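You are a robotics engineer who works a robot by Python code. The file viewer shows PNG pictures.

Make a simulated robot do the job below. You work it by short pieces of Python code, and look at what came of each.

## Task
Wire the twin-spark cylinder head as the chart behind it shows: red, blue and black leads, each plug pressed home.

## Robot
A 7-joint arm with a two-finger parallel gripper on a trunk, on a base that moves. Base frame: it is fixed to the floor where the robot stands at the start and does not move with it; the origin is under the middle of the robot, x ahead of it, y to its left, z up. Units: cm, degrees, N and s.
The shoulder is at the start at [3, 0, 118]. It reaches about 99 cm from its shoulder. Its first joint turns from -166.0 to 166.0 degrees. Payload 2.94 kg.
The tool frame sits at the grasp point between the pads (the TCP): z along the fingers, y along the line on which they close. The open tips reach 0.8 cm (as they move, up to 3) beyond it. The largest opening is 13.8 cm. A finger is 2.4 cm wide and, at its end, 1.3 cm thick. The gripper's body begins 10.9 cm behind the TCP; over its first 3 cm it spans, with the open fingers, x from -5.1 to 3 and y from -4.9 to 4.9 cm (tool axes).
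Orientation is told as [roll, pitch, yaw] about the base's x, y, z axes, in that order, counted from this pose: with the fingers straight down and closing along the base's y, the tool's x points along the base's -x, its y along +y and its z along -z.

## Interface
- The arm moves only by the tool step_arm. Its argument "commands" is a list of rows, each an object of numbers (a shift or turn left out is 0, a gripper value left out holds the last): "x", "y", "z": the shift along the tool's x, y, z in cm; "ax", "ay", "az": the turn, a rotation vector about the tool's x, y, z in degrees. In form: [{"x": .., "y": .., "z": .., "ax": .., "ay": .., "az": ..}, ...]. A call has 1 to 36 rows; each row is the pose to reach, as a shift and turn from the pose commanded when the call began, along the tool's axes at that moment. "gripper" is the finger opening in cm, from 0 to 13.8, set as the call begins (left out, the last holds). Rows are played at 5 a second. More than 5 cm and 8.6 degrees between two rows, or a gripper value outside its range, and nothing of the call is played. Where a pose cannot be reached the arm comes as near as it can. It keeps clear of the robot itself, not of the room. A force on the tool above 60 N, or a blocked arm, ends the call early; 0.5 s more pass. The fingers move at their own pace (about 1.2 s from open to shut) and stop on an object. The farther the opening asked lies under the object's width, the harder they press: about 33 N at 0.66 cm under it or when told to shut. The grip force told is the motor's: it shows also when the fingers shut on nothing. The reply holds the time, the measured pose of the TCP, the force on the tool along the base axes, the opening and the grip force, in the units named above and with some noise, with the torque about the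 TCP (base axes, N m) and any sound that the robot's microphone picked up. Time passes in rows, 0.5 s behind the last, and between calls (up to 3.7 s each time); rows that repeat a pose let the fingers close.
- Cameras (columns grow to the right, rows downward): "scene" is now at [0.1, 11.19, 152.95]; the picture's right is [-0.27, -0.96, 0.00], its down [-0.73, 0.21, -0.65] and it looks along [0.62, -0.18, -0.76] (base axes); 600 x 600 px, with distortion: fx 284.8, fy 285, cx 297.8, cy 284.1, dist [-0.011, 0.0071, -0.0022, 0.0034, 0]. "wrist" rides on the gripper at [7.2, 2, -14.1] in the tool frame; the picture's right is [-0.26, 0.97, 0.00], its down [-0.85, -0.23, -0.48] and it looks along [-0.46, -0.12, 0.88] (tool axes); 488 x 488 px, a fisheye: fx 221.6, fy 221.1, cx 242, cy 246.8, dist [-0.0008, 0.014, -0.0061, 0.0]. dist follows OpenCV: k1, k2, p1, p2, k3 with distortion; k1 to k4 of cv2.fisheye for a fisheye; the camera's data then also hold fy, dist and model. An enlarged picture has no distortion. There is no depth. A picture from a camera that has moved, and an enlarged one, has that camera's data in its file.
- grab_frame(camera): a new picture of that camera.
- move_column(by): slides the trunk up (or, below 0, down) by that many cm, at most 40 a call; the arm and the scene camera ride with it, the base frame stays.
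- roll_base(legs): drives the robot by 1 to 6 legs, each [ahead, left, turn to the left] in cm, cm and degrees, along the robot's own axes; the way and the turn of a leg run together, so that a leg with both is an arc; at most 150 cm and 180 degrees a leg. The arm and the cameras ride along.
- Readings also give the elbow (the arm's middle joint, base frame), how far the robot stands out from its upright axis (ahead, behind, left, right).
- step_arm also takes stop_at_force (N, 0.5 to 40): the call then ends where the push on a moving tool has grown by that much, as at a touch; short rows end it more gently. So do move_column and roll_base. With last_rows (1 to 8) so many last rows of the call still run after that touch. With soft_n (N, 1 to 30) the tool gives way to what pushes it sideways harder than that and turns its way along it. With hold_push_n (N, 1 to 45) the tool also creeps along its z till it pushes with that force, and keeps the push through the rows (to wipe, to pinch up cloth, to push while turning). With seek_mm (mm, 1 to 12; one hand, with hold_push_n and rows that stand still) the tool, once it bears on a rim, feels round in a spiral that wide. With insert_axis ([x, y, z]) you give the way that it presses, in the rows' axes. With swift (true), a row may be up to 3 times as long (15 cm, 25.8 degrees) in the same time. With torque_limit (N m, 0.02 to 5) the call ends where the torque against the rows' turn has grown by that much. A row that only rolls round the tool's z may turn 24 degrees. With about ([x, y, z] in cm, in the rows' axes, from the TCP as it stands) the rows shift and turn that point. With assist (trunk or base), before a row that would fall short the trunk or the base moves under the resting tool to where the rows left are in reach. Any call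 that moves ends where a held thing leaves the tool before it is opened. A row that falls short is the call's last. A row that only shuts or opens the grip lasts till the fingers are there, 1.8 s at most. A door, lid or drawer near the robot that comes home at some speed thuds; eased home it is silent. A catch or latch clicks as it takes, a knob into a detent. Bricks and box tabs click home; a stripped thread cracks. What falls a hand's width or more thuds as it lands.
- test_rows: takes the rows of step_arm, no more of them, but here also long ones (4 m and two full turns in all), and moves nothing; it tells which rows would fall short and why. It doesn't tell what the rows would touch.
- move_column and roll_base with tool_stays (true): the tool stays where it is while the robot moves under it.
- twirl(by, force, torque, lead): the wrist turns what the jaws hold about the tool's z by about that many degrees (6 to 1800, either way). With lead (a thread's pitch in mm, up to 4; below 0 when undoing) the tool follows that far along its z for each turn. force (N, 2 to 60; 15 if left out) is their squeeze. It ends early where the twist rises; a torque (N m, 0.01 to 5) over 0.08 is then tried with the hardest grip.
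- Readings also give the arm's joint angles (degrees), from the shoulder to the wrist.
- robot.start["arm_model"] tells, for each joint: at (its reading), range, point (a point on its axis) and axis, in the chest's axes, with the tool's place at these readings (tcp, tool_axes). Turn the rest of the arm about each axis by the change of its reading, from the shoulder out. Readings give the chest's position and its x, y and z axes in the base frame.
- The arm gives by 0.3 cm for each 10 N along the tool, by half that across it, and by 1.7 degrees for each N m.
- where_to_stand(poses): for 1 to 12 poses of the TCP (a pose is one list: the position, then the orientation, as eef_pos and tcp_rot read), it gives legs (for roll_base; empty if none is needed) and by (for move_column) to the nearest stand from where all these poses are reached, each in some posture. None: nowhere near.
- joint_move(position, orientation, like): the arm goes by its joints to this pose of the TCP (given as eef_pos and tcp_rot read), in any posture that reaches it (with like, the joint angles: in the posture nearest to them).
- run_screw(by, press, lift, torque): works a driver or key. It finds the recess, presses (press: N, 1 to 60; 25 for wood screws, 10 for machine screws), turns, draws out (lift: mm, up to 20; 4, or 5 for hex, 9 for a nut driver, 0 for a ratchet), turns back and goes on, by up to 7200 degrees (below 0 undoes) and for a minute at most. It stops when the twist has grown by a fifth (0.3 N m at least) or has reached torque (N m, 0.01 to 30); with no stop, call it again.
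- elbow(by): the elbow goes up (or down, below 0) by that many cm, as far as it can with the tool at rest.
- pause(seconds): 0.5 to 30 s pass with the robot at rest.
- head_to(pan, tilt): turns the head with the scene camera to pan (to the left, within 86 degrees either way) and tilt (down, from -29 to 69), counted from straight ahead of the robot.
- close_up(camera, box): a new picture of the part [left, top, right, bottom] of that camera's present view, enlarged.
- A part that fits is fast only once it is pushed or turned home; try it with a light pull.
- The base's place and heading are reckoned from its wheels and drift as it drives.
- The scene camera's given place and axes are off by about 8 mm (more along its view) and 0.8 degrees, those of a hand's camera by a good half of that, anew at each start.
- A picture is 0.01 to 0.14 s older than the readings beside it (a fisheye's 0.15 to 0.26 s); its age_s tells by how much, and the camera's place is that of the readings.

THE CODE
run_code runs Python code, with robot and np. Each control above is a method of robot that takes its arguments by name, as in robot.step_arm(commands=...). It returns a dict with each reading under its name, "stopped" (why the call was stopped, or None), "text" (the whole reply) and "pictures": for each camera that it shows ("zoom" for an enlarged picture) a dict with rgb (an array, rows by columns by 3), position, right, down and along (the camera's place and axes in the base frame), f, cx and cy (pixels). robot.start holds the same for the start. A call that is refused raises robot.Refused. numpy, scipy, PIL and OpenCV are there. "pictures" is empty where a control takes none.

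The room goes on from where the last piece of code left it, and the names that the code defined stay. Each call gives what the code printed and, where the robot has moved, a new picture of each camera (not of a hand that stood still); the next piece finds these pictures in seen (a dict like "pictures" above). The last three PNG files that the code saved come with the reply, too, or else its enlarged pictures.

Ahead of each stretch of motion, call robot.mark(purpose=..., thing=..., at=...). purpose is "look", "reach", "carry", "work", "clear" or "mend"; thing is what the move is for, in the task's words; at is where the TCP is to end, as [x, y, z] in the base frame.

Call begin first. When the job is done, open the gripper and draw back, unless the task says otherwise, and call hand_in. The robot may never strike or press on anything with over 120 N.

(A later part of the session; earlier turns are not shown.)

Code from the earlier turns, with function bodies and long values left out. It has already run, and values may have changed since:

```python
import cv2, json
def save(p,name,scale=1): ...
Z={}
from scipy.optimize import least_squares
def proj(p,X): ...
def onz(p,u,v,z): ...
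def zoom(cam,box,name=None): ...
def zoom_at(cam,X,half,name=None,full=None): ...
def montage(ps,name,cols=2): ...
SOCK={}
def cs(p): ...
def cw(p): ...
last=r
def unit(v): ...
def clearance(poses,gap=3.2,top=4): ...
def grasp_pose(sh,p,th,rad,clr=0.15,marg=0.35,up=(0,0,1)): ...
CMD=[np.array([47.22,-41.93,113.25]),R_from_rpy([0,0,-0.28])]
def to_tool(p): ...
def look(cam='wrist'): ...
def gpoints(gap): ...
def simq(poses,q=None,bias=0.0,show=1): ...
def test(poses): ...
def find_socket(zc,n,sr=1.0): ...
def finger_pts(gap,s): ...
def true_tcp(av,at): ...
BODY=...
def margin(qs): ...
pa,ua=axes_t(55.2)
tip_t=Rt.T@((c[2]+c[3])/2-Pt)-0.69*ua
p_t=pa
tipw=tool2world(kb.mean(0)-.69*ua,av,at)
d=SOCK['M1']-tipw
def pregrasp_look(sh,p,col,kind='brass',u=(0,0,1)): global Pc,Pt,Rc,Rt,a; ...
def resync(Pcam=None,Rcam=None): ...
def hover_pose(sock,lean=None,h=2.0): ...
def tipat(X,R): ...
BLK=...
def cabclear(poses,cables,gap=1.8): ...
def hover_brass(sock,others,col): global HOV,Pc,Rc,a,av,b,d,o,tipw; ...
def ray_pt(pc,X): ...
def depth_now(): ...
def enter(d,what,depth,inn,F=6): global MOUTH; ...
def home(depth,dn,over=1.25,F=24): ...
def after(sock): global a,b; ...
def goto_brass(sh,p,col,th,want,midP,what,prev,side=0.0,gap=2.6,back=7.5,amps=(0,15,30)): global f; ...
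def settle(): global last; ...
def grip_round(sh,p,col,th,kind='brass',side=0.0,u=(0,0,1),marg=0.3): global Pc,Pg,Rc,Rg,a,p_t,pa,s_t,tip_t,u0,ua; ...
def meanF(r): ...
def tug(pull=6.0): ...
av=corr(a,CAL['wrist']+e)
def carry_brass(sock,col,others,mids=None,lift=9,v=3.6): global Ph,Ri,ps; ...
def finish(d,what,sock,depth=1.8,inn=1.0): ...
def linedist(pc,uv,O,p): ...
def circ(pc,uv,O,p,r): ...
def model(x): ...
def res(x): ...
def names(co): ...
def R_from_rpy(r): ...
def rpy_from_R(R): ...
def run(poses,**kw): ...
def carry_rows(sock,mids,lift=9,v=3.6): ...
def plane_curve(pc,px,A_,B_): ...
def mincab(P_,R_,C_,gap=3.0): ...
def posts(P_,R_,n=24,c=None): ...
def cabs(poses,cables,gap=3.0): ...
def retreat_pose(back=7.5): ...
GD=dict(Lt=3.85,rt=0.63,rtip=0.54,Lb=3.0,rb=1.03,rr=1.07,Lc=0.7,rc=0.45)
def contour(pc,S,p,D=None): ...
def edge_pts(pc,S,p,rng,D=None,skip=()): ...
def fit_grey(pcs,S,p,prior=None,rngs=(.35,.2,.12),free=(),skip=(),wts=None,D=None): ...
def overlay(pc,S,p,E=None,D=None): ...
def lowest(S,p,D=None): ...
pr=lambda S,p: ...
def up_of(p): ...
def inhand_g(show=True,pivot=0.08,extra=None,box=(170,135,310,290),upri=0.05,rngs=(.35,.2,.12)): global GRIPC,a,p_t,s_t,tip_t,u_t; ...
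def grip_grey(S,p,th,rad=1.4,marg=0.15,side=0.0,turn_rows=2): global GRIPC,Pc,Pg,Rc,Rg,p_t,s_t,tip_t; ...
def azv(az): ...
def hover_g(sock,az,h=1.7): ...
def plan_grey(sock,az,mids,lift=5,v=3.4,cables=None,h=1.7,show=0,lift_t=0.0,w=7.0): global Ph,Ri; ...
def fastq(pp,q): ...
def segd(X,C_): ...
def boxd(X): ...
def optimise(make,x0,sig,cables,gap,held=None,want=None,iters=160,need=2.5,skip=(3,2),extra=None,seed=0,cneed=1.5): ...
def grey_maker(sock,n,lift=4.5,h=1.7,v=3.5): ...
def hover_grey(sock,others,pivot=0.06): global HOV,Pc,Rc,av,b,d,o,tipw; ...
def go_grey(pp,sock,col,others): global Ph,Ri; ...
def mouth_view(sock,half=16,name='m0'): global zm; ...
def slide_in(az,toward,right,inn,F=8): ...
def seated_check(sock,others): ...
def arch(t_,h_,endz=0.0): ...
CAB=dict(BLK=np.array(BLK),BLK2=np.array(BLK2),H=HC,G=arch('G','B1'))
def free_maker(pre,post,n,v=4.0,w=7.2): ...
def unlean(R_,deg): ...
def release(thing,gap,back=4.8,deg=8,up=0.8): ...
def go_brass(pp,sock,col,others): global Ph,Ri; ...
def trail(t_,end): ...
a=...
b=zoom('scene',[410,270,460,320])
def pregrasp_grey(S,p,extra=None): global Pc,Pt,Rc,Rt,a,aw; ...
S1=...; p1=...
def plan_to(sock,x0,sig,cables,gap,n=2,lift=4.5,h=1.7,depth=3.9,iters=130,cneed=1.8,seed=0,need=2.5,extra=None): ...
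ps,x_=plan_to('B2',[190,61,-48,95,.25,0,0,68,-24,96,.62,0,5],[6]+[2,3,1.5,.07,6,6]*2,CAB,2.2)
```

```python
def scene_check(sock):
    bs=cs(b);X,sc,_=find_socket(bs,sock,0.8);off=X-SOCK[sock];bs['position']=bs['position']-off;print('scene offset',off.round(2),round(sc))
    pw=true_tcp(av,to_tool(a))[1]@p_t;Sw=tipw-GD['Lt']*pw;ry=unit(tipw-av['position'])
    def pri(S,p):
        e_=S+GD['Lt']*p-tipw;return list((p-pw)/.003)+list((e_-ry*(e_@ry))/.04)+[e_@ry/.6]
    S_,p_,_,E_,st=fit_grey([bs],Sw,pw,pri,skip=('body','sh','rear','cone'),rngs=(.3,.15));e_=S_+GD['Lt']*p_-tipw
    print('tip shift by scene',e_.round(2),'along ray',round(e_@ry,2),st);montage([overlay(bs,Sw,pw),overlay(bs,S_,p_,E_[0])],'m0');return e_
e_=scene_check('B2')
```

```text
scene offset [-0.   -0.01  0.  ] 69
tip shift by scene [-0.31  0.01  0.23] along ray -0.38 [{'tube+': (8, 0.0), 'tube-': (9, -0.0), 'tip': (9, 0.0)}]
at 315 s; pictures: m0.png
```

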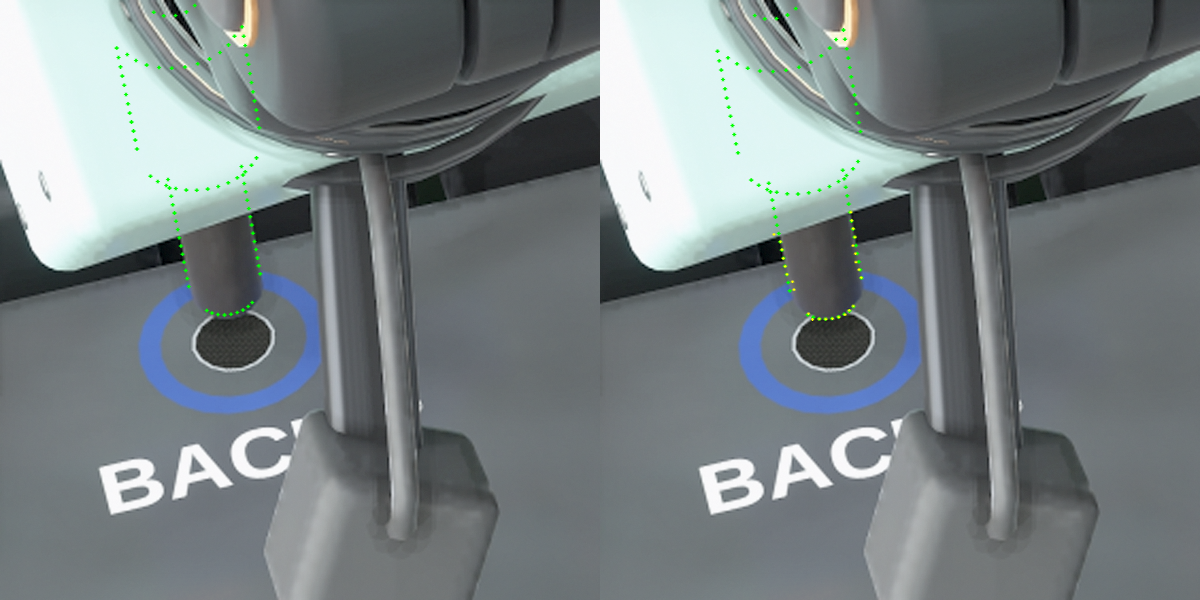

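```python
def seat(sock,dn):
    sn,dn=home(3.9,dn,over=1.15)
    if sn:sn=tug()
    look();look('scene');Z['done_'+sock]=zoom('wrist',[195,175,285,265]);Z['scn_'+sock]=zoom_at('scene',SOCK[sock]+[0,0,1.5],16);montage([Z['done_'+sock],Z['scn_'+sock]],'m0');print('seated',sn);return sn
def finish_grey(d,what,sock):
    dn=enter(np.array(d,float),what,3.9,2.0,F=8)
    if dn>1.2:return seat(sock,dn)
    mouth_view(sock);return False
sn=finish_grey(d+[0.05,0,0],'blue lead from F into BACK 2','B2')
```

```text
t 317.6 P [75.01, -7.39, 99.27] rpy [-0.6, -38.7, 9.1] F [-2.5, -0.6, 0.9] gap 2.2 33.2 q [-12.  18.  -2. 138.   2. -15.  -1.] err [-0.13  0.04  0.  ] 0.8 chest [24.11, -15.31, 118.15]
  > joints allow a turn about the tool's z of: [290.0, -290.0]
  > stopped in row 9: the force on the tool changed by as much as was asked; the commanded pose now lies on the row's line, as far along as the tool got
  STOPPED stopped in row 9: the force on the tool changed by as much as was asked; the commanded pose now lies on the row's line, as far along as the tool got
in by 0.17
at 318 s; pictures: scene, wrist, m0.png
```

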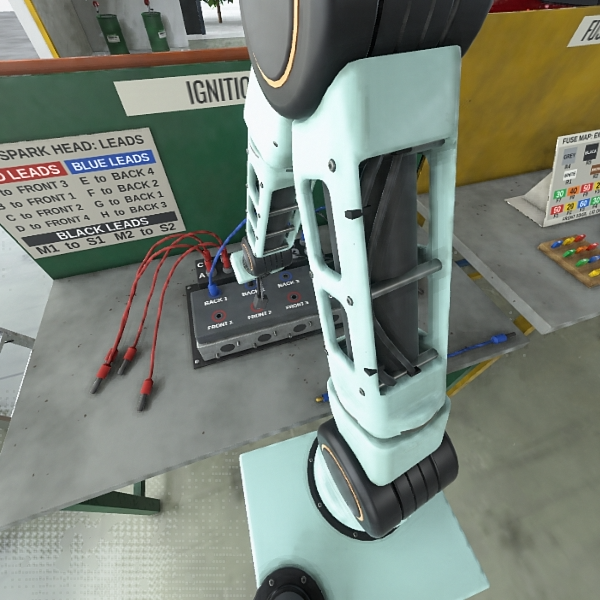

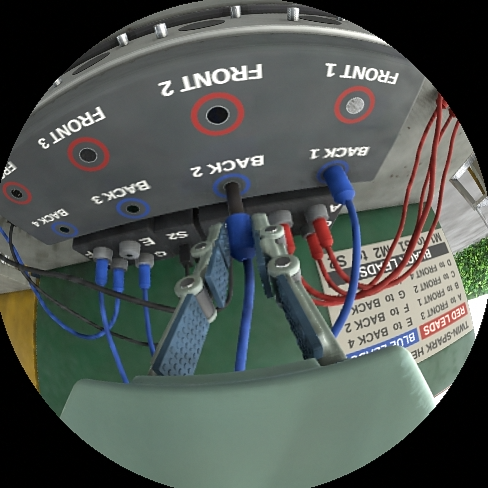

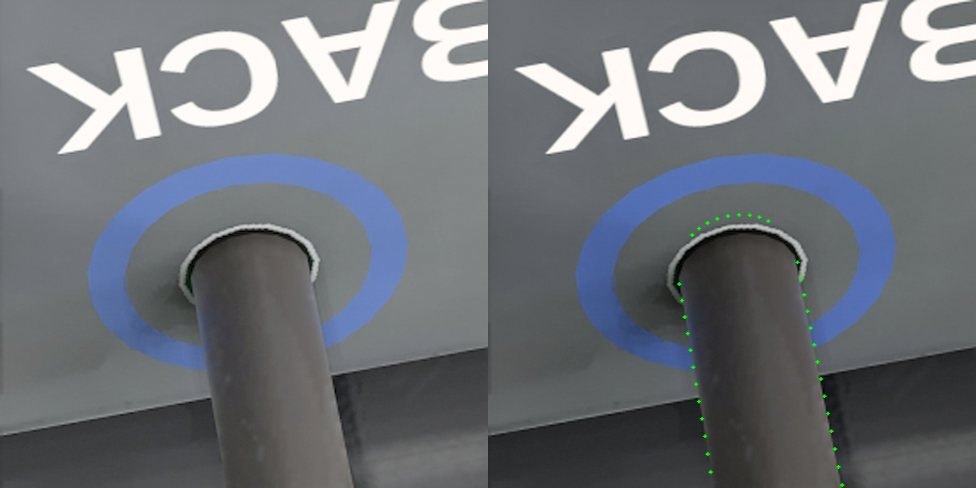

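```python
def feed(shift,inn,F=9):
    Pa,Ra=CMD[0].copy(),CMD[1].copy();shift=np.array(shift,float)
    r=run([(Pa+shift*.8-[0,0,.1],Ra)]+[(Pa+shift-[0,0,z_],Ra) for z_ in np.arange(.4,inn+.01,.45)],stop_at_force=F);dn=depth_now();print('in by',round(dn,2));return dn
dn=feed([-0.13,-0.02,0],1.8)
if dn>1.2:sn=seat('B2',dn)
else:mouth_view('B2')
```

```text
t 319.1 P [75.01, -7.34, 97.67] rpy [0.0, -39.1, 9.3] F [-3.3, -0.4, 3.5] gap 2.2 32.7 q [-10.  21.  -0. 139.  -1. -19.   0.] err [-0.    0.11  0.15] 0.3 chest [23.99, -15.31, 118.05]
  > joints allow a turn about the tool's z of: [290.0, -290.0]
in by 1.85
t 321.6 P [74.89, -7.48, 95.68] rpy [-0.1, -39.9, 9.2] F [-6.9, -2.8, 24.4] gap 2.2 32.5 q [-10.  26.  -0. 139.  -0. -24.   0.] err [-0.12 -0.03  1.17] 0.6 chest [23.73, -15.27, 118.14]
  > joints allow a turn about the tool's z of: [290.0, -290.0]
  > heard: snap
in by 3.88 of 3.9
t 322.5 P [74.95, -7.41, 95.69] rpy [-0.1, -38.8, 9.4] F [-1.7, -2.5, -12.3] gap 2.2 33.1 q [-10.  24.  -1. 139.   0. -22.   0.] err [-0.06  0.04 -0.29] 0.55 chest [24.18, -15.23, 118.15]
  > mean force: [-0.45, -1.81, -9.2]
  > joints allow a turn about the tool's z of: [290.0, -290.0]
pull -9.2 rose 0.01
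seated True
at 323 s; pictures: scene, wrist, m0.png
```

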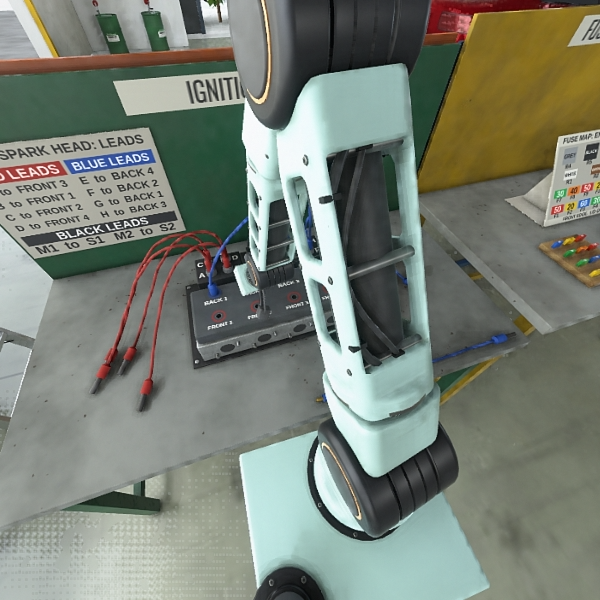

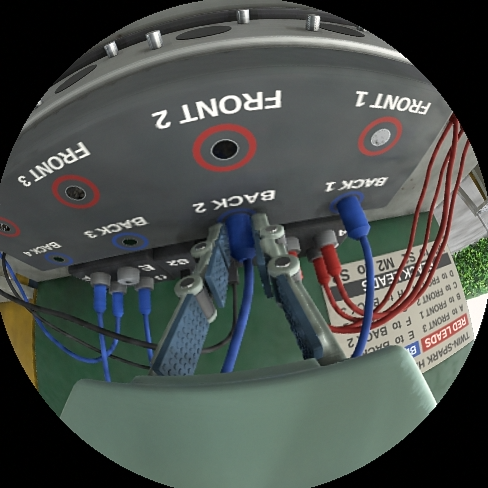

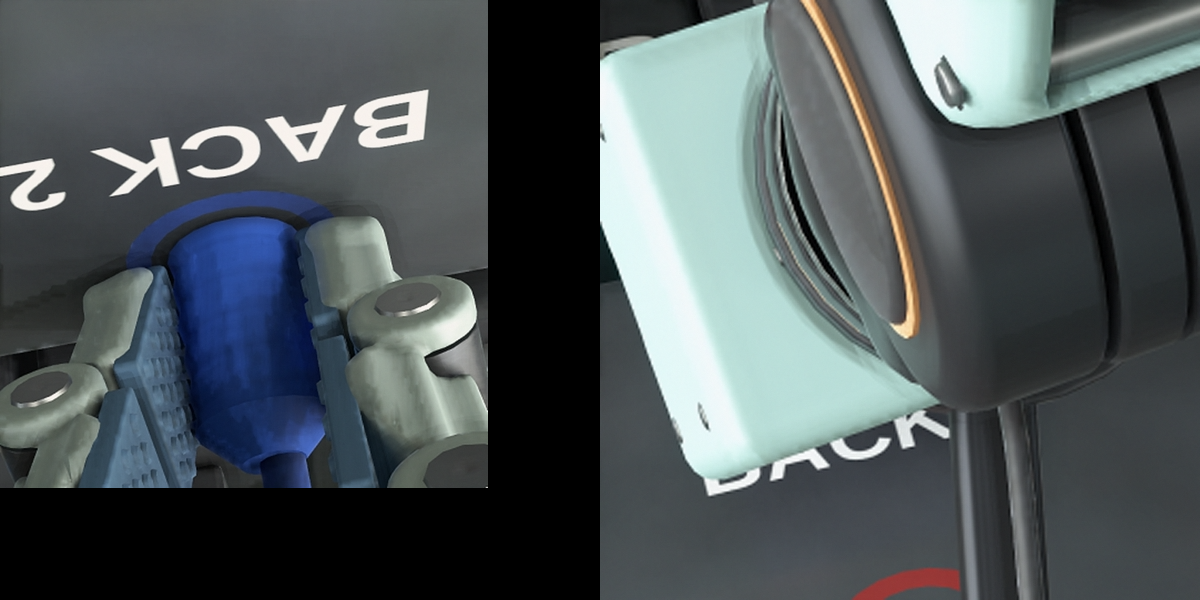

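```python
seated_check('B2',['F2','F1','F3','B3'])
def tug(pull=1.5):
    Fz=last['wrist_force'][2];Pa=CMD[0].copy();P1=Pa+[0,0,Fz/21.+(pull+(2 if Fz<8 else 0))/19.];z0=last['eef_pos'][2]
    r=run([(Pa+(P1-Pa)*.6,CMD[1])]+[(P1,CMD[1])]*3)
    if meanF(r)[2]>-1.8:r=run([(CMD[0]+[0,0,(3.5+meanF(r)[2])/19],CMD[1])]*3)
    print('pull',meanF(r)[2],'rose',round(r['eef_pos'][2]-z0,2));return meanF(r)[2]<-1.2
CAB['F']=arch('F','B2');print(CAB['F'].round(1))
look('scene');b=zoom('scene',[305,375,345,415]);bs=cs(b);save(b,'b.png')
sh=np.array([45.1,-18.2,80.9]);print(proj(bs,sh))
```

```text
F2 90 [ 0.1  -0.02]; F1 91 [ 0.06 -0.04]; F3 80 [ 0.12 -0.06]; B3 72 [ 0.1  -0.02]; 
view err [ 0.02 -0.05 -0.07 -0.02 -0.03  0.09] res 0.3
true shoulder (a,y,u) [ 3.11  0.1  -1.43] hover estimate [ 3.13  0.12 -1.4 ] fit now [ 3.05  0.14 -1.32] true axis [38.8  0.2] est [39.7  0.1]
[[ 84.8 -26.8  93.5]
 [ 84.8 -26.8  97.1]
 [ 84.8 -26.7 101.1]
 [ 84.5 -26.1 105. ]
 [ 83.9 -24.6 108.7]
 [ 82.9 -22.3 111.8]
 [ 81.5 -19.1 113.8]
 [ 79.9 -15.5 114.4]
 [ 78.4 -12.  113.6]
 [ 77.1  -9.  111.2]
 [ 76.2  -7.  107.9]
 [ 75.8  -6.1 104. ]
 [ 75.8  -6.1 100.1]
 [ 76.1  -6.7  96.1]
 [ 76.3  -7.2  92.5]]
[285.48 339.69]
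at 323 s; pictures: m0.png, b.png
```

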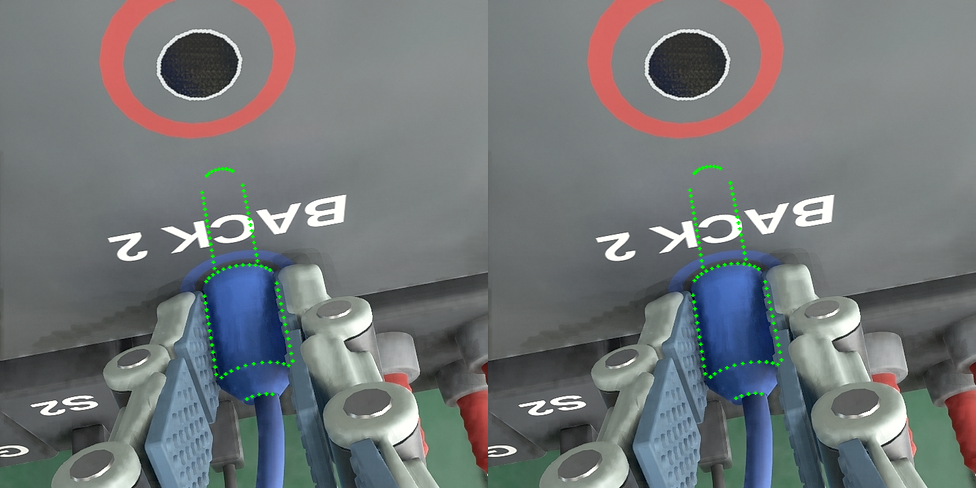

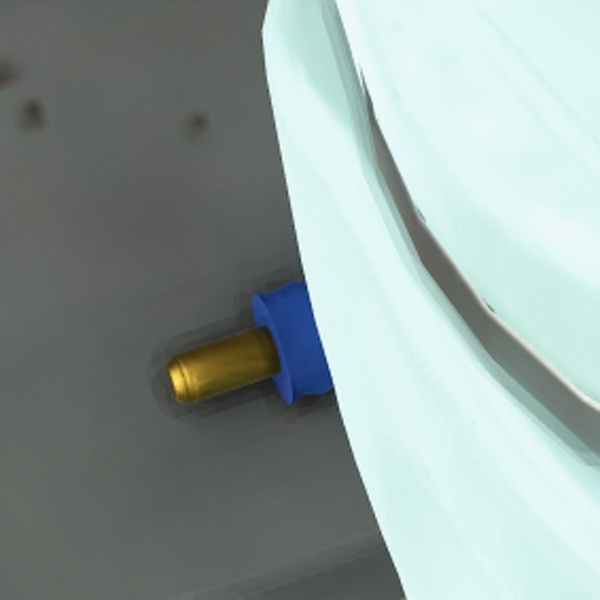

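```python
sh=onz(bs,272,349,80.9);tp=onz(bs,176,380,80.9);p=unit([-0.01,1,0]);print(sh,tp,unit(tp-sh))
Pg,Rg,_=grasp_pose(sh,p,36,0.9,clr=0.2,marg=0.08)
pre=release('blue lead plug in BACK 2',2.75)
post=[(Pg+[.5,0,9],Rg),(Pg+[0,0,2.3],Rg)]
ps,x_=optimise(free_maker(pre,post,1),[59,-14,98.5,.57,6,10],[2,3,2,.08,7,7],CAB,2.75,want=np.array([43,55,-8,124,43,59,-5]),skip=(3,2),iters=90)
qs=simq(ps,show=0)
if margin(qs)[0].min()>3 and test(ps):
    robot.mark(purpose='reach',thing='blue lead plug (for E)',at=[float(x) for x in Pg])
    r=run(ps);f=pregrasp_look(sh,p,'blue')
```

```text
[ 45.02 -17.93  80.9 ] [ 45.   -16.24  80.9 ] [-0.01  1.    0.  ]
t 323.3 P [75.05, -7.38, 95.57] rpy [-0.5, -39.3, 9.6] F [0.2, 0.7, 0.4] gap 2.75 0.0 q [-11.  25.  -1. 139.   0. -23.  -0.] err [0.04 0.07 0.09] 0.27 chest [24.16, -15.15, 118.28]
  > joints allow a turn about the tool's z of: [290.0, -290.0]
cost 592 rows 23 margins [115.  63. 137.   8. 124.  54. 164.] max step 12.0 q2 min 11.0 end q [ 49.  55.  -8. 128.  40.  56.  -8.] box 2.5 cable 5.1
[53.04, -21.82, 95.03, 0.53, -11.34, 13.18]
TEST: every row is in reach
t 328.3 P [44.97, -21.17, 85.32] rpy [-0.1, 54.1, -89.6] F [-0.3, -0.1, -0.6] gap 2.75 0.2 q [ 49.  55.  -8. 128.  40.  56.  -8.] err [-0.08 -0.07  0.12] 0.15 chest [24.16, -15.16, 118.27]
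  > joints allow a turn about the tool's z of: [210.0, -260.0]
[rows 117 60 44 body 1.67 pin 0.737 ] (array([ 45.22, -18.26,  80.9 ]), array([-0.03,  1.  ,  0.  ]), array([ 45.16, -16.46,  80.9 ])) tcp err [-0.07 -0.01  0.13] [-0.08 -0.07  0.12]
at 328 s; pictures: scene, wrist, m1.png
```

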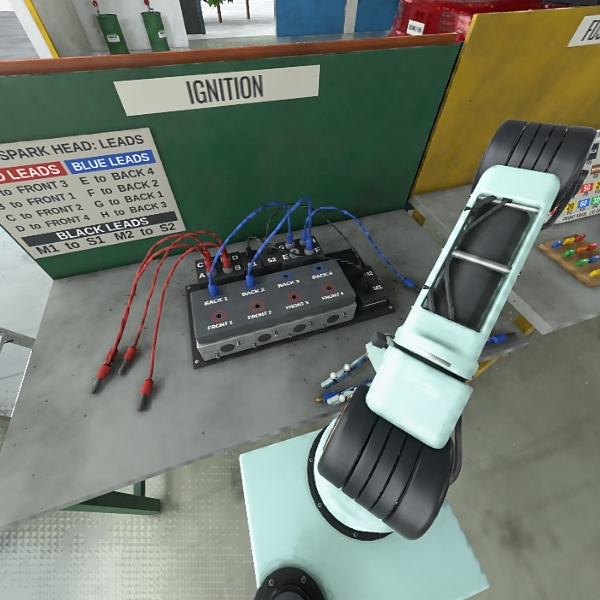

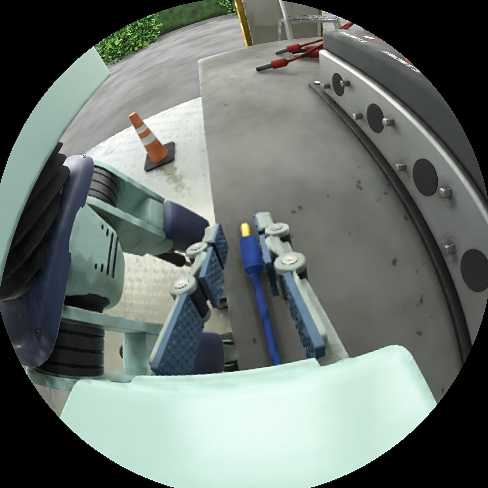

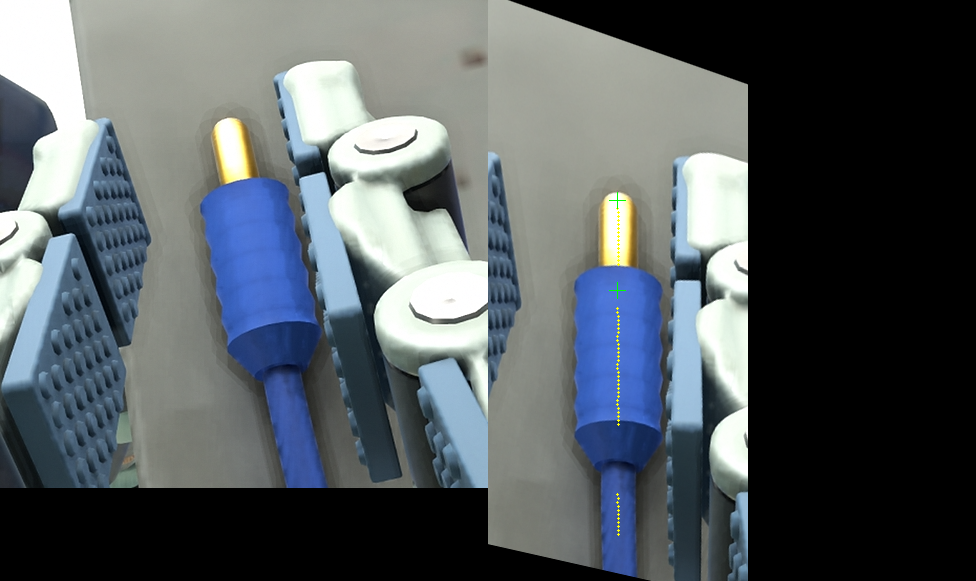

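```python
def show_cabs(box=(195,175,425,330),name='m2'):
    look('scene');z_=zoom('scene',list(box));zc_=cs(z_);im=np.ascontiguousarray(np.asarray(z_['rgb']).astype(np.uint8))
    for (k_,C_),c_ in zip(CAB.items(),[(255,0,0),(255,0,255),(255,255,0),(0,255,255),(0,255,0),(255,128,0),(255,255,255),(128,255,128),(128,128,255),(255,128,128),(0,0,0),(0,128,0)]):
        for X in np.array(C_):cv2.circle(im,tuple(int(x) for x in proj(zc_,X)),2,c_,-1)
    montage([im],name,1);return z_
ok=grip_round(f[0],f[1],'blue',36,side=0.0,marg=0.05)
Z['arch1']=show_cabs((200,180,350,330))
```

```text
t 330.6 P [45.44, -21.37, 82.68] rpy [-0.2, 54.0, -88.5] F [0.1, -0.8, 0.5] gap 2.75 0.3 q [ 49.  59.  -7. 125.  40.  55.  -8.] err [0.06 0.03 0.  ] 0.12 chest [24.16, -15.15, 118.27]
  > joints allow a turn about the tool's z of: [200.0, -260.0]
  > stopped in row 9: the force on the tool changed by as much as was asked; the commanded pose now lies on the row's line, as far along as the tool got
  STOPPED stopped in row 9: the force on the tool changed by as much as was asked; the commanded pose now lies on the row's line, as far along as the tool got
height over nominal touch -0.02
t 331.5 P [45.22, -21.28, 82.78] rpy [-0.1, 54.1, -88.6] F [0.1, -0.9, -0.3] gap 1.76 33.2 q [ 49.  59.  -7. 125.  40.  55.  -8.] err [-0.16  0.12  0.05] 0.2 chest [24.16, -15.15, 118.27]
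  > joints allow a turn about the tool's z of: [200.0, -260.0]
[pin rows 42 width 0.753 cable rows 19 ] in hand: shoulder a 3.33 y 0.09 u -1.87 tip y 0.09 skew -0.0 lead 3.09
at 332 s; pictures: scene, wrist, m1.png, m2.png
```

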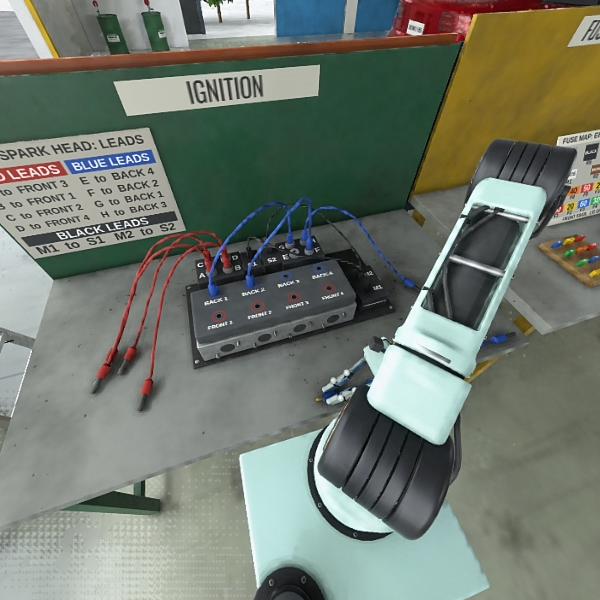

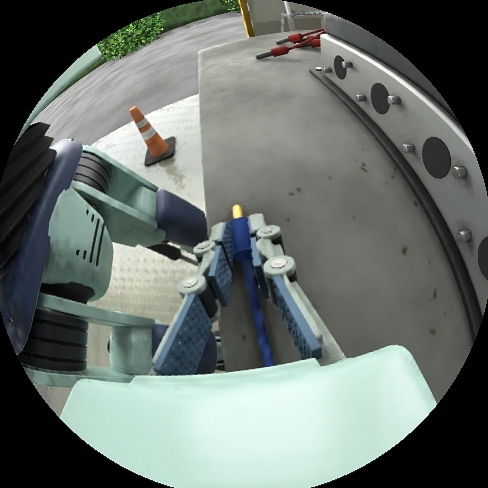

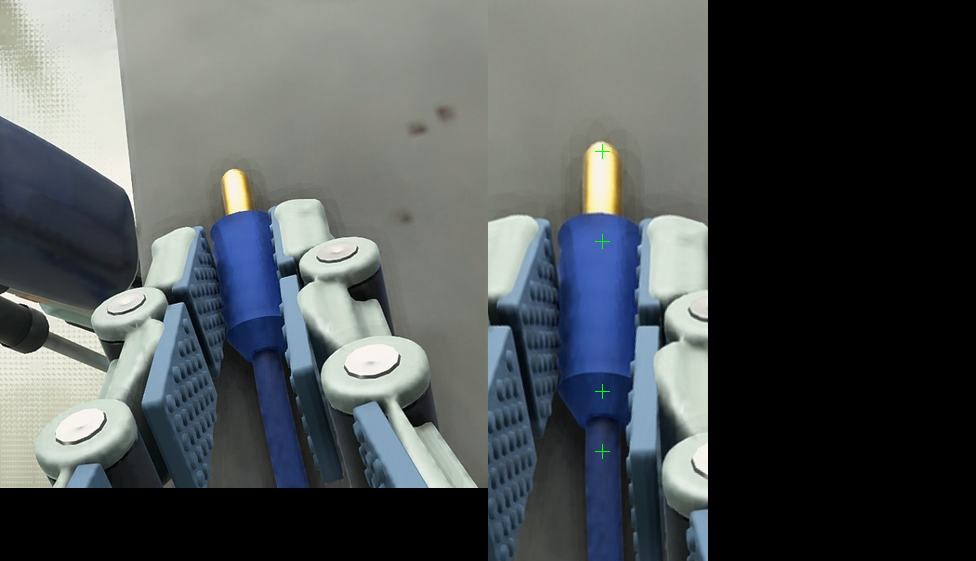

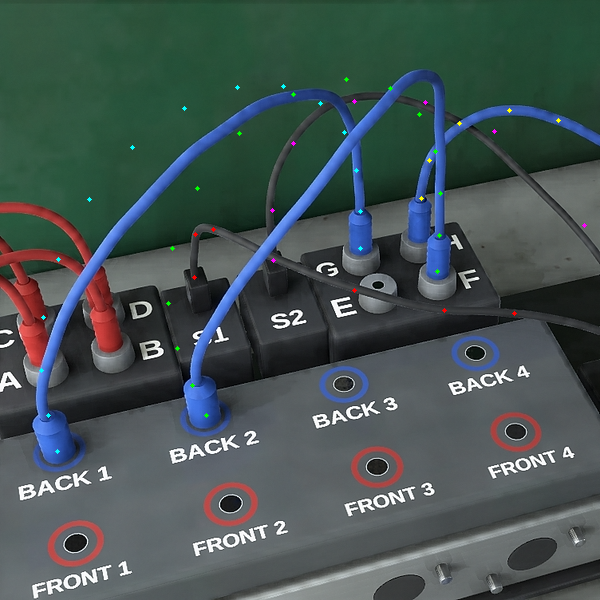

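```python
from scipy.interpolate import splprep,splev
def lift_curve(pc,px,A_,B_,L=48.,tA=(0,0,1.),tB=(0,0,1.),init=None,n=26,others=()):
    """3D curve along the picture curve px from A_ to B_, of length L and least bending"""
    px=np.array(px,float);tck,_=splprep(np.r_[[proj(pc,A_)],px,[proj(pc,B_)]].T,s=len(px)*2.,k=3);D2=np.array(splev(np.linspace(0,1,400),tck)).T
    from scipy.spatial import cKDTree
    T_=cKDTree(D2);TT=np.gradient(D2,axis=0);TT/=np.linalg.norm(TT,axis=1)[:,None];sc=pc['f']/np.linalg.norm(A_-pc['position']);l=L/n
    I=np.array(init,float);dd=np.r_[0,np.cumsum(np.linalg.norm(np.diff(I,axis=0),axis=1))];X0=np.array([np.interp(np.linspace(0,dd[-1],n+1),dd,I[:,k]) for k in range(3)]).T[1:-1]
    def res(x,w):
        X=np.r_[[A_],x.reshape(-1,3),[B_]];D=np.diff(X,axis=0);ln=np.linalg.norm(D,axis=1);T=np.r_[[tA],D/ln[:,None],[-np.array(tB)]]
        uv=proj(pc,X[1:-1]);j=T_.query(uv)[1];e=uv-D2[j];e=e[:,0]*TT[j,1]-e[:,1]*TT[j,0]
        k2=cKDTree(uv).query(px)[0]/sc
        return np.r_[(ln-l)*20,np.diff(T,axis=0).ravel()*3,w*e/sc,w*np.maximum(k2-l*.6,0)]
    x=X0.ravel()
    for w in(.05,.3,2,6):x=least_squares(res,x,args=(w,),max_nfev=60).x
    return np.r_[[A_],x.reshape(-1,3),[B_]],np.abs(res(x,1)[-len(px)-n+1:]).max()
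zc=cs(Z['arch1'])
Fpx=[(440,200),(441,150),(440,100),(432,78),(418,73),(402,82),(380,113),(340,162),(300,208),(260,260),(225,308),(205,345)]
Gpx=[(359,180),(356,140),(345,110),(325,96),(300,94),(265,105),(220,132),(180,165),(135,210),(95,262),(65,315),(48,370)]
for nm,px,sk in(('F',Fpx,'B2'),('G',Gpx,'B1')):
    X,e_=lift_curve(zc,px,SOCK[nm]+[0,0,3.6],SOCK[sk]+[0,0,3.65],init=CAB[nm][1:-1]);print(nm,round(e_,2),X[::2].round(1).tolist());CAB[nm]=np.r_[[SOCK[nm]],X,[SOCK[sk]]]
_=show_cabs((200,180,350,330))
u_t=ua.copy()
for az in(170,182,195,205,215):
    Ph_,Ri_=hover_g('E',az,2.0);print(az,cabs([(Ph_,Ri_),(Ph_-[0,0,3.8],Ri_)],CAB,1.8))
```

```text
F 0.02 [[84.8, -26.8, 97.1], [85.0, -26.7, 100.8], [85.0, -26.6, 104.5], [84.4, -26.4, 108.1], [83.1, -25.4, 111.4], [81.0, -23.5, 113.7], [78.4, -21.0, 114.6], [75.9, -18.5, 113.7], [74.5, -15.6, 111.8], [74.1, -13.0, 109.3], [74.4, -10.8, 106.4], [75.0, -9.2, 103.1], [75.7, -8.0, 99.7], [76.3, -7.1, 96.1]]
G 0.01 [[89.1, -21.9, 97.1], [88.8, -21.8, 100.8], [88.1, -21.5, 104.4], [86.8, -20.5, 107.7], [85.1, -18.6, 110.3], [83.2, -16.0, 112.2], [81.2, -13.0, 112.8], [79.4, -9.9, 112.3], [78.0, -6.7, 111.0], [77.1, -3.8, 109.0], [76.4, -1.3, 106.3], [76.1, 0.6, 103.1], [76.0, 2.0, 99.7], [76.0, 2.9, 96.2]]
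170 {'BLK': (1.8, 1), 'BLK2': (4.7, 0), 'H': (5.0, 0), 'G': (2.8, 0), 'F': (-0.1, 0)}
182 {'BLK': (2.1, 1), 'BLK2': (5.3, 0), 'H': (4.8, 0), 'G': (3.2, 0), 'F': (-0.3, 0)}
195 {'BLK': (2.3, 1), 'BLK2': (5.2, 0), 'H': (4.4, 0), 'G': (3.0, 0), 'F': (0.1, 0)}
205 {'BLK': (2.6, 1), 'BLK2': (4.6, 0), 'H': (4.0, 0), 'G': (2.9, 0), 'F': (0.6, 0)}
215 {'BLK': (3.0, 1), 'BLK2': (3.8, 0), 'H': (3.6, 0), 'G': (2.8, 0), 'F': (0.7, 0)}
at 332 s; pictures: m2.png
```

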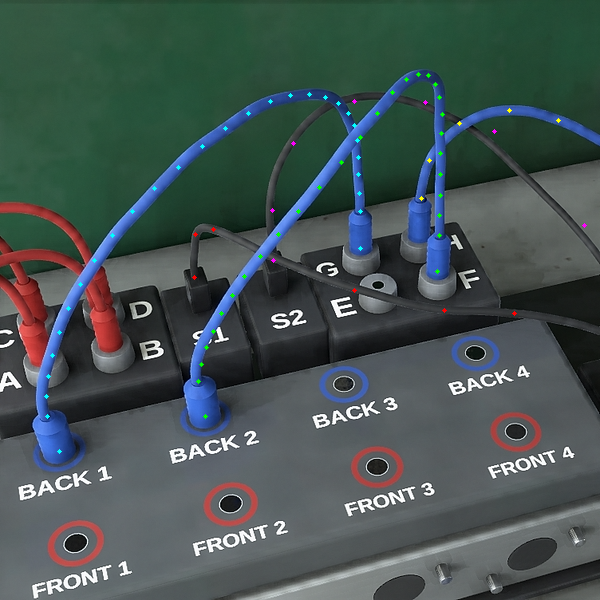

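```python
C_noF={k:v for k,v in CAB.items() if k!='F'}
ps,x_=plan_to('E',[190,60,-25,93,.37,2,-10,76,-24.5,102.7,.8,4,-5],[0]+[2,1.5,1.5,.06,5,5]*2,C_noF,1.8,lift=6,h=2.0,depth=1.8,iters=90,cneed=1.8)
for i,(P_,R_) in enumerate(ps):
    Ft=(CAB['F']-P_)@R_;k=(np.abs(Ft[:,1])<5.5)&(Ft[:,0]>-6)&(Ft[:,0]<9)&(Ft[:,2]<3)&(Ft[:,2]>-35)
    if k.any():print(i,P_.round(1),Ft[k].round(1).tolist())
print(simq(ps,show=0)[-1].round())
```

```text
cost 568 rows 27 margins [115.  59. 112.  18. 122.  56. 102.] max step 7.0 q2 min 15.0 end q [ 43.  35.  35. 120.  40.  -4. -70.] box 2.6 cable 1.8
[190.0, 61.11, -25.12, 92.84, 0.38, -0.03, -10.0, 76.78, -22.97, 102.75, 0.77, 4.0, -5.61]
{'BLK': (2.3, 23), 'BLK2': (4.5, 19), 'H': (4.6, 20), 'G': (3.0, 20)} end clearance [((0.2, 0), ('finger', 'towR')), ((1.7, 0), ('finger', 'coilR')), ((2.8, 0), ('finger', 'sens'))]
18 [ 75.6 -24.7 106.6] [[-5.9, 5.4, -4.5]]
19 [ 77.6 -24.1 106.4] [[-5.1, 3.9, -5.5], [-3.8, 5.1, -6.0]]
20 [ 79.4 -23.6 105.4] [[-5.3, -2.9, 1.5], [-5.8, -2.4, -0.2], [-5.5, 1.5, -6.2], [-4.7, 2.8, -7.2], [-3.6, 4.1, -7.8], [-2.2, 5.3, -8.0]]
21 [ 81.1 -23.  104.3] [[-3.2, -4.0, 1.4], [-4.0, -3.7, -0.2], [-4.7, -3.3, -1.8], [-5.2, -2.7, -3.5], [-5.5, -1.9, -5.2], [-5.4, -0.9, -6.7], [-5.1, 0.4, -8.0], [-4.4, 1.7, -9.1], [-3.4, 3.1, -9.8], [-2.2, 4.5, -10.1]]
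22 [ 82.6 -22.5 103.2] [[-0.0, -4.6, 2.9], [-1.1, -4.5, 1.4], [-2.2, -4.4, -0.1], [-3.1, -4.3, -1.7], [-3.8, -4.0, -3.3], [-4.4, -3.5, -5.0], [-4.8, -2.8, -6.7], [-4.9, -1.8, -8.2], [-4.7, -0.6, -9.6], [-4.2, 0.8, -10.7], [-3.4, 2.3, -11.5], [-2.4, 3.7, -11.9], [-1.2, 5.2, -11.9]]
23 [ 82.9 -22.4 101.6] [[0.6, -4.7, 2.9], [-0.6, -4.6, 1.5], [-1.7, -4.6, 0.0], [-2.8, -4.5, -1.5], [-3.7, -4.4, -3.1], [-4.5, -4.2, -4.8], [-5.1, -3.7, -6.4], [-5.5, -2.9, -8.1], [-5.6, -2.0, -9.6], [-5.5, -0.7, -11.0], [-5.0, 0.6, -12.1], [-4.2, 2.1, -12.9], [-3.2, 3.6, -13.4], [-2.1, 5.1, -13.4]]
24 [ 82.9 -22.4 100.6] [[-0.0, -4.7, 2.1], [-1.2, -4.6, 0.7], [-2.3, -4.6, -0.8], [-3.3, -4.5, -2.3], [-4.3, -4.4, -3.9], [-5.1, -4.2, -5.6], [-5.7, -3.7, -7.2], [-5.6, 0.6, -12.9], [-4.8, 2.1, -13.7], [-3.8, 3.6, -14.2], [-2.7, 5.1, -14.2]]
[ 39.  28.  29. 120.  42.   3. -68.]
at 332 s; pictures: none, as the robot has not moved
```

```python
ok=go_brass(ps,'E','blue',['B3','B4'])
```

```text
TEST: every row is in reach
t 337.0 P [82.92, -22.28, 100.28] rpy [0.3, -35.9, 9.8] F [-0.6, 0.5, 0.0] gap 1.76 32.1 q [ 39.  28.  30. 120.  41.   3. -67.] err [ 0.05  0.14 -0.34] 0.26 chest [24.16, -15.16, 118.27]
  > joints allow a turn about the tool's z of: [280.0, -220.0]
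E 103 [ 0.1  -0.04]; B3 79 [0.09 0.  ]; B4 76 [ 0.09 -0.06]; 
[pin rows 43 width 0.733 cable rows 23 ] in hand: shoulder a 3.35 y 0.10 u -1.87 tip y 0.12 skew 0.4 lead 3.09
view err [ 0.01 -0.08 -0.02  0.01  0.03 -0.01] res 0.3
d [ 0.12 -0.01 -1.68] plug axis [-0.    0.01 -1.  ] scene px of tip [185.57 233.59]
at 337 s; pictures: scene, wrist, obs.png, m1.png
```

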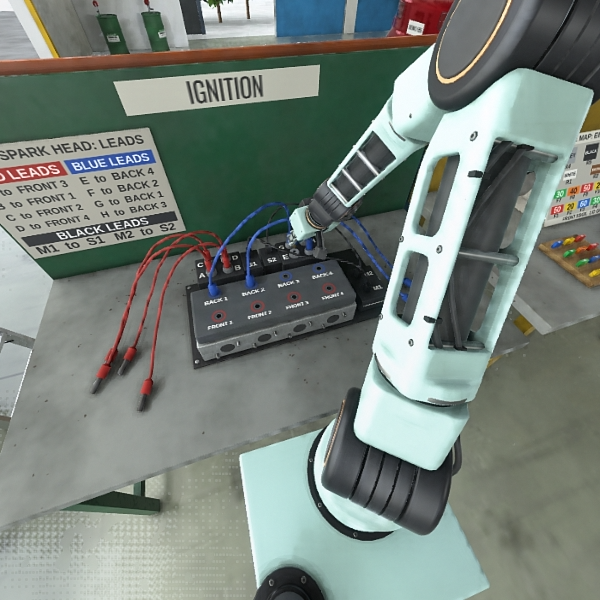

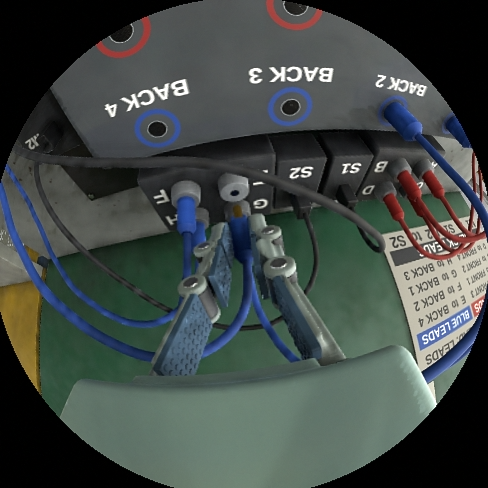

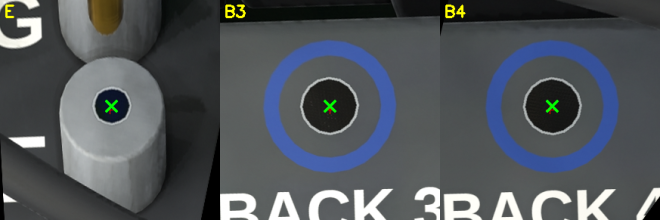

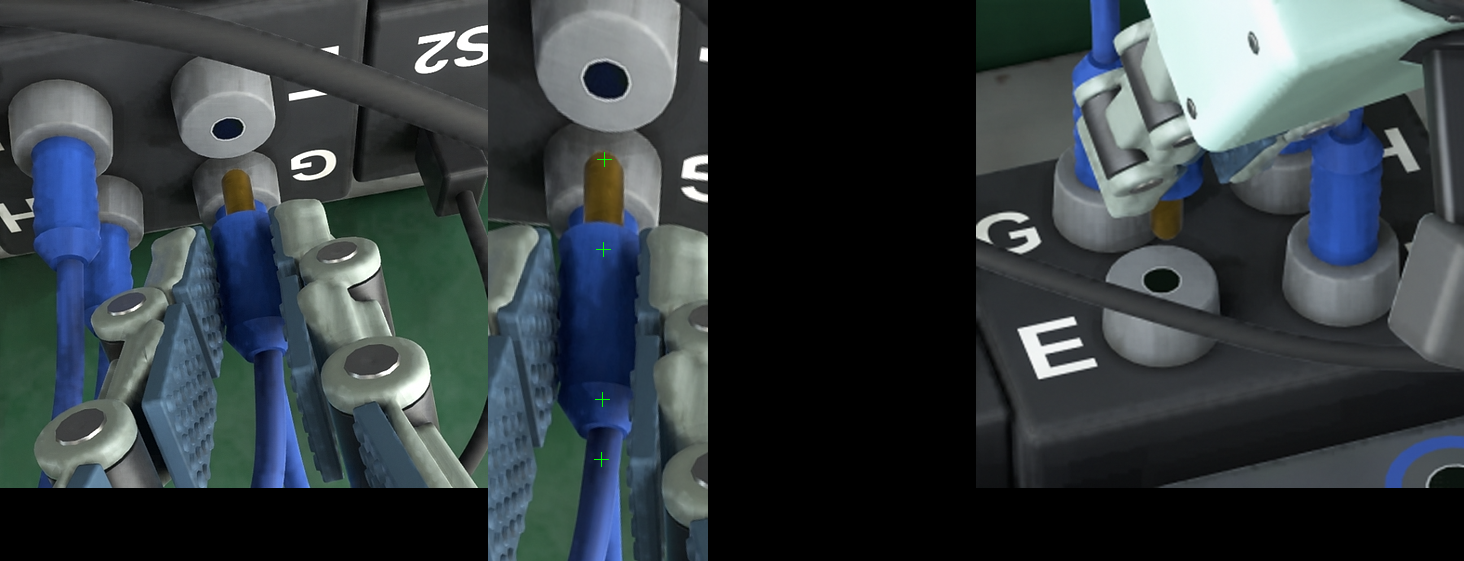

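```python
Z['wE']=seen['wrist'];Z['sE']=zoom('scene',[290,190,440,340])
sn=finish(d+[0,0.03,0],'blue lead plug into E','E');print(sn);save(Z['sE'],'a.png')
```

```text
t 339.6 P [82.98, -22.33, 98.0] rpy [0.2, -35.9, 9.8] F [-1.2, -0.2, 2.9] gap 1.76 32.6 q [ 41.  33.  33. 120.  39.  -2. -68.] err [-0.01  0.06  0.06] 0.21 chest [24.13, -15.16, 118.27]
  > joints allow a turn about the tool's z of: [300.0, -230.0]
in by 0.59
t 342.1 P [83.04, -22.38, 96.65] rpy [0.3, -36.4, 9.8] F [-2.2, 0.9, 4.8] gap 1.76 33.2 q [ 44.  36.  36. 120.  37.  -4. -68.] err [0.05 0.01 0.  ] 0.47 chest [24.0, -15.18, 118.04]
  > joints allow a turn about the tool's z of: [320.0, -230.0]
  > heard: snap
  > stopped in row 8: the force on the tool changed by as much as was asked; the commanded pose now lies on the row's line, as far along as the tool got
  STOPPED stopped in row 8: the force on the tool changed by as much as was asked; the commanded pose now lies on the row's line, as far along as the tool got
in by 1.95 of 1.8
t 343.0 P [83.01, -22.42, 96.89] rpy [0.2, -35.7, 10.0] F [-0.1, 0.2, -5.3] gap 1.76 33.0 q [ 42.  35.  33. 120.  38.  -3. -67.] err [ 0.02 -0.03 -0.17] 0.36 chest [24.1, -15.22, 118.07]
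  > mean force: [0.51, -0.53, -4.78]
  > joints allow a turn about the tool's z of: [320.0, -230.0]
pull -4.78 rose 0.24
True
at 343 s; pictures: scene, wrist, m0.png, a.png
```

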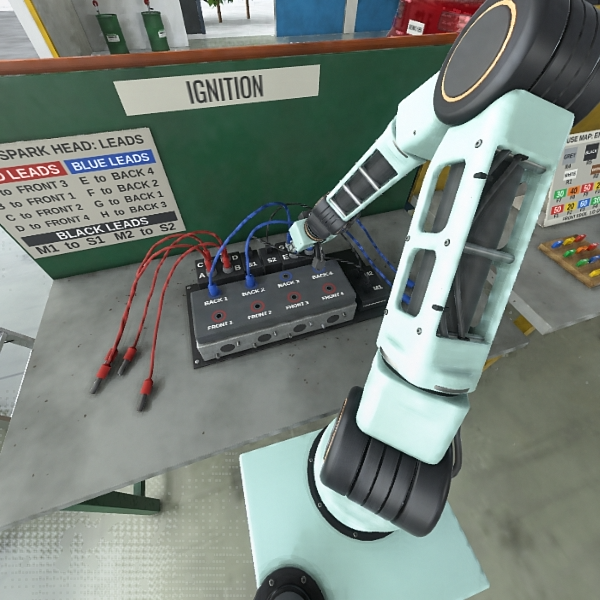

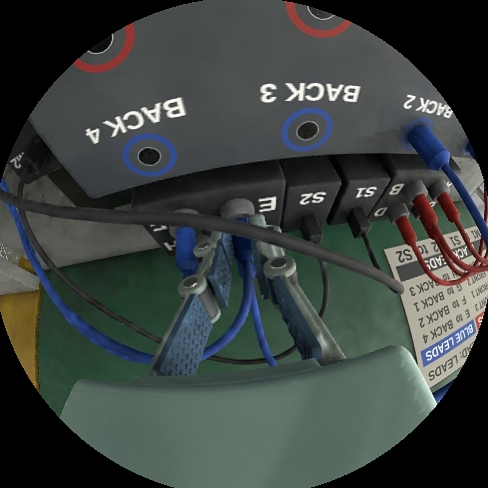

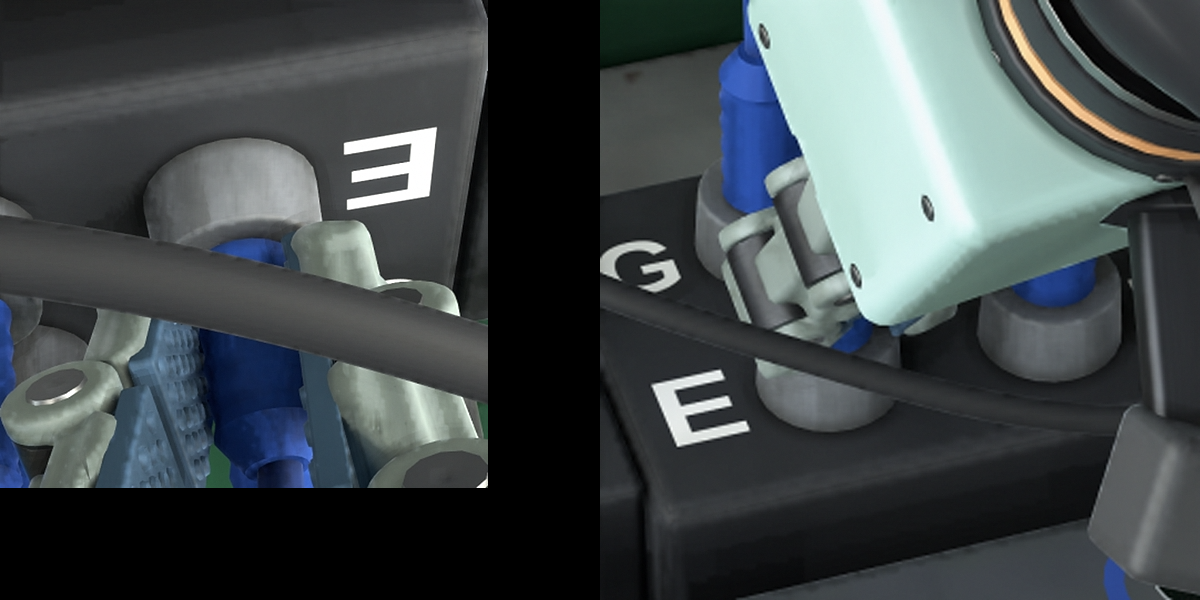

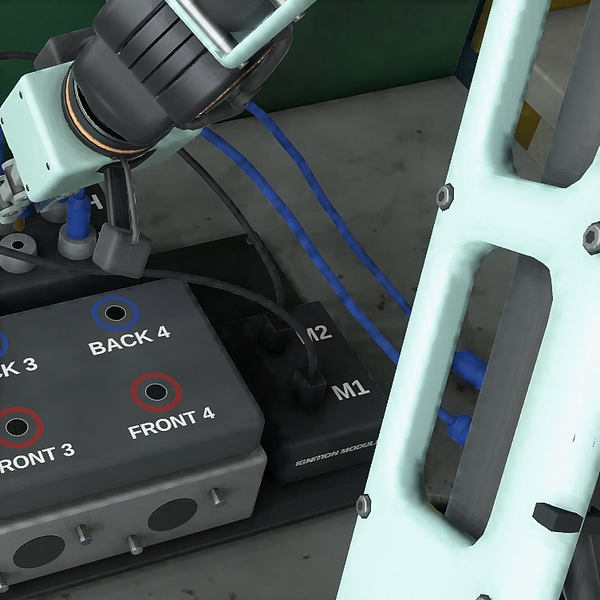

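```python
look('scene');b=zoom('scene',[380,265,435,320]);save(b,'b.png')
Z['sE2']=zoom('scene',[240,225,380,315]);save(Z['sE2'],'a.png')
wc=cw(Z['wE']);im=np.ascontiguousarray(cv2.resize(np.asarray(Z['wE']['rgb']).astype(np.uint8),(976,976)))
for X in np.array(BLK):cv2.circle(im,tuple(int(2*x+.5) for x in proj(wc,X)),3,(255,0,0),-1)
montage([im],'m0',1)
```

```text
at 343 s; pictures: b.png, a.png, m0.png
```

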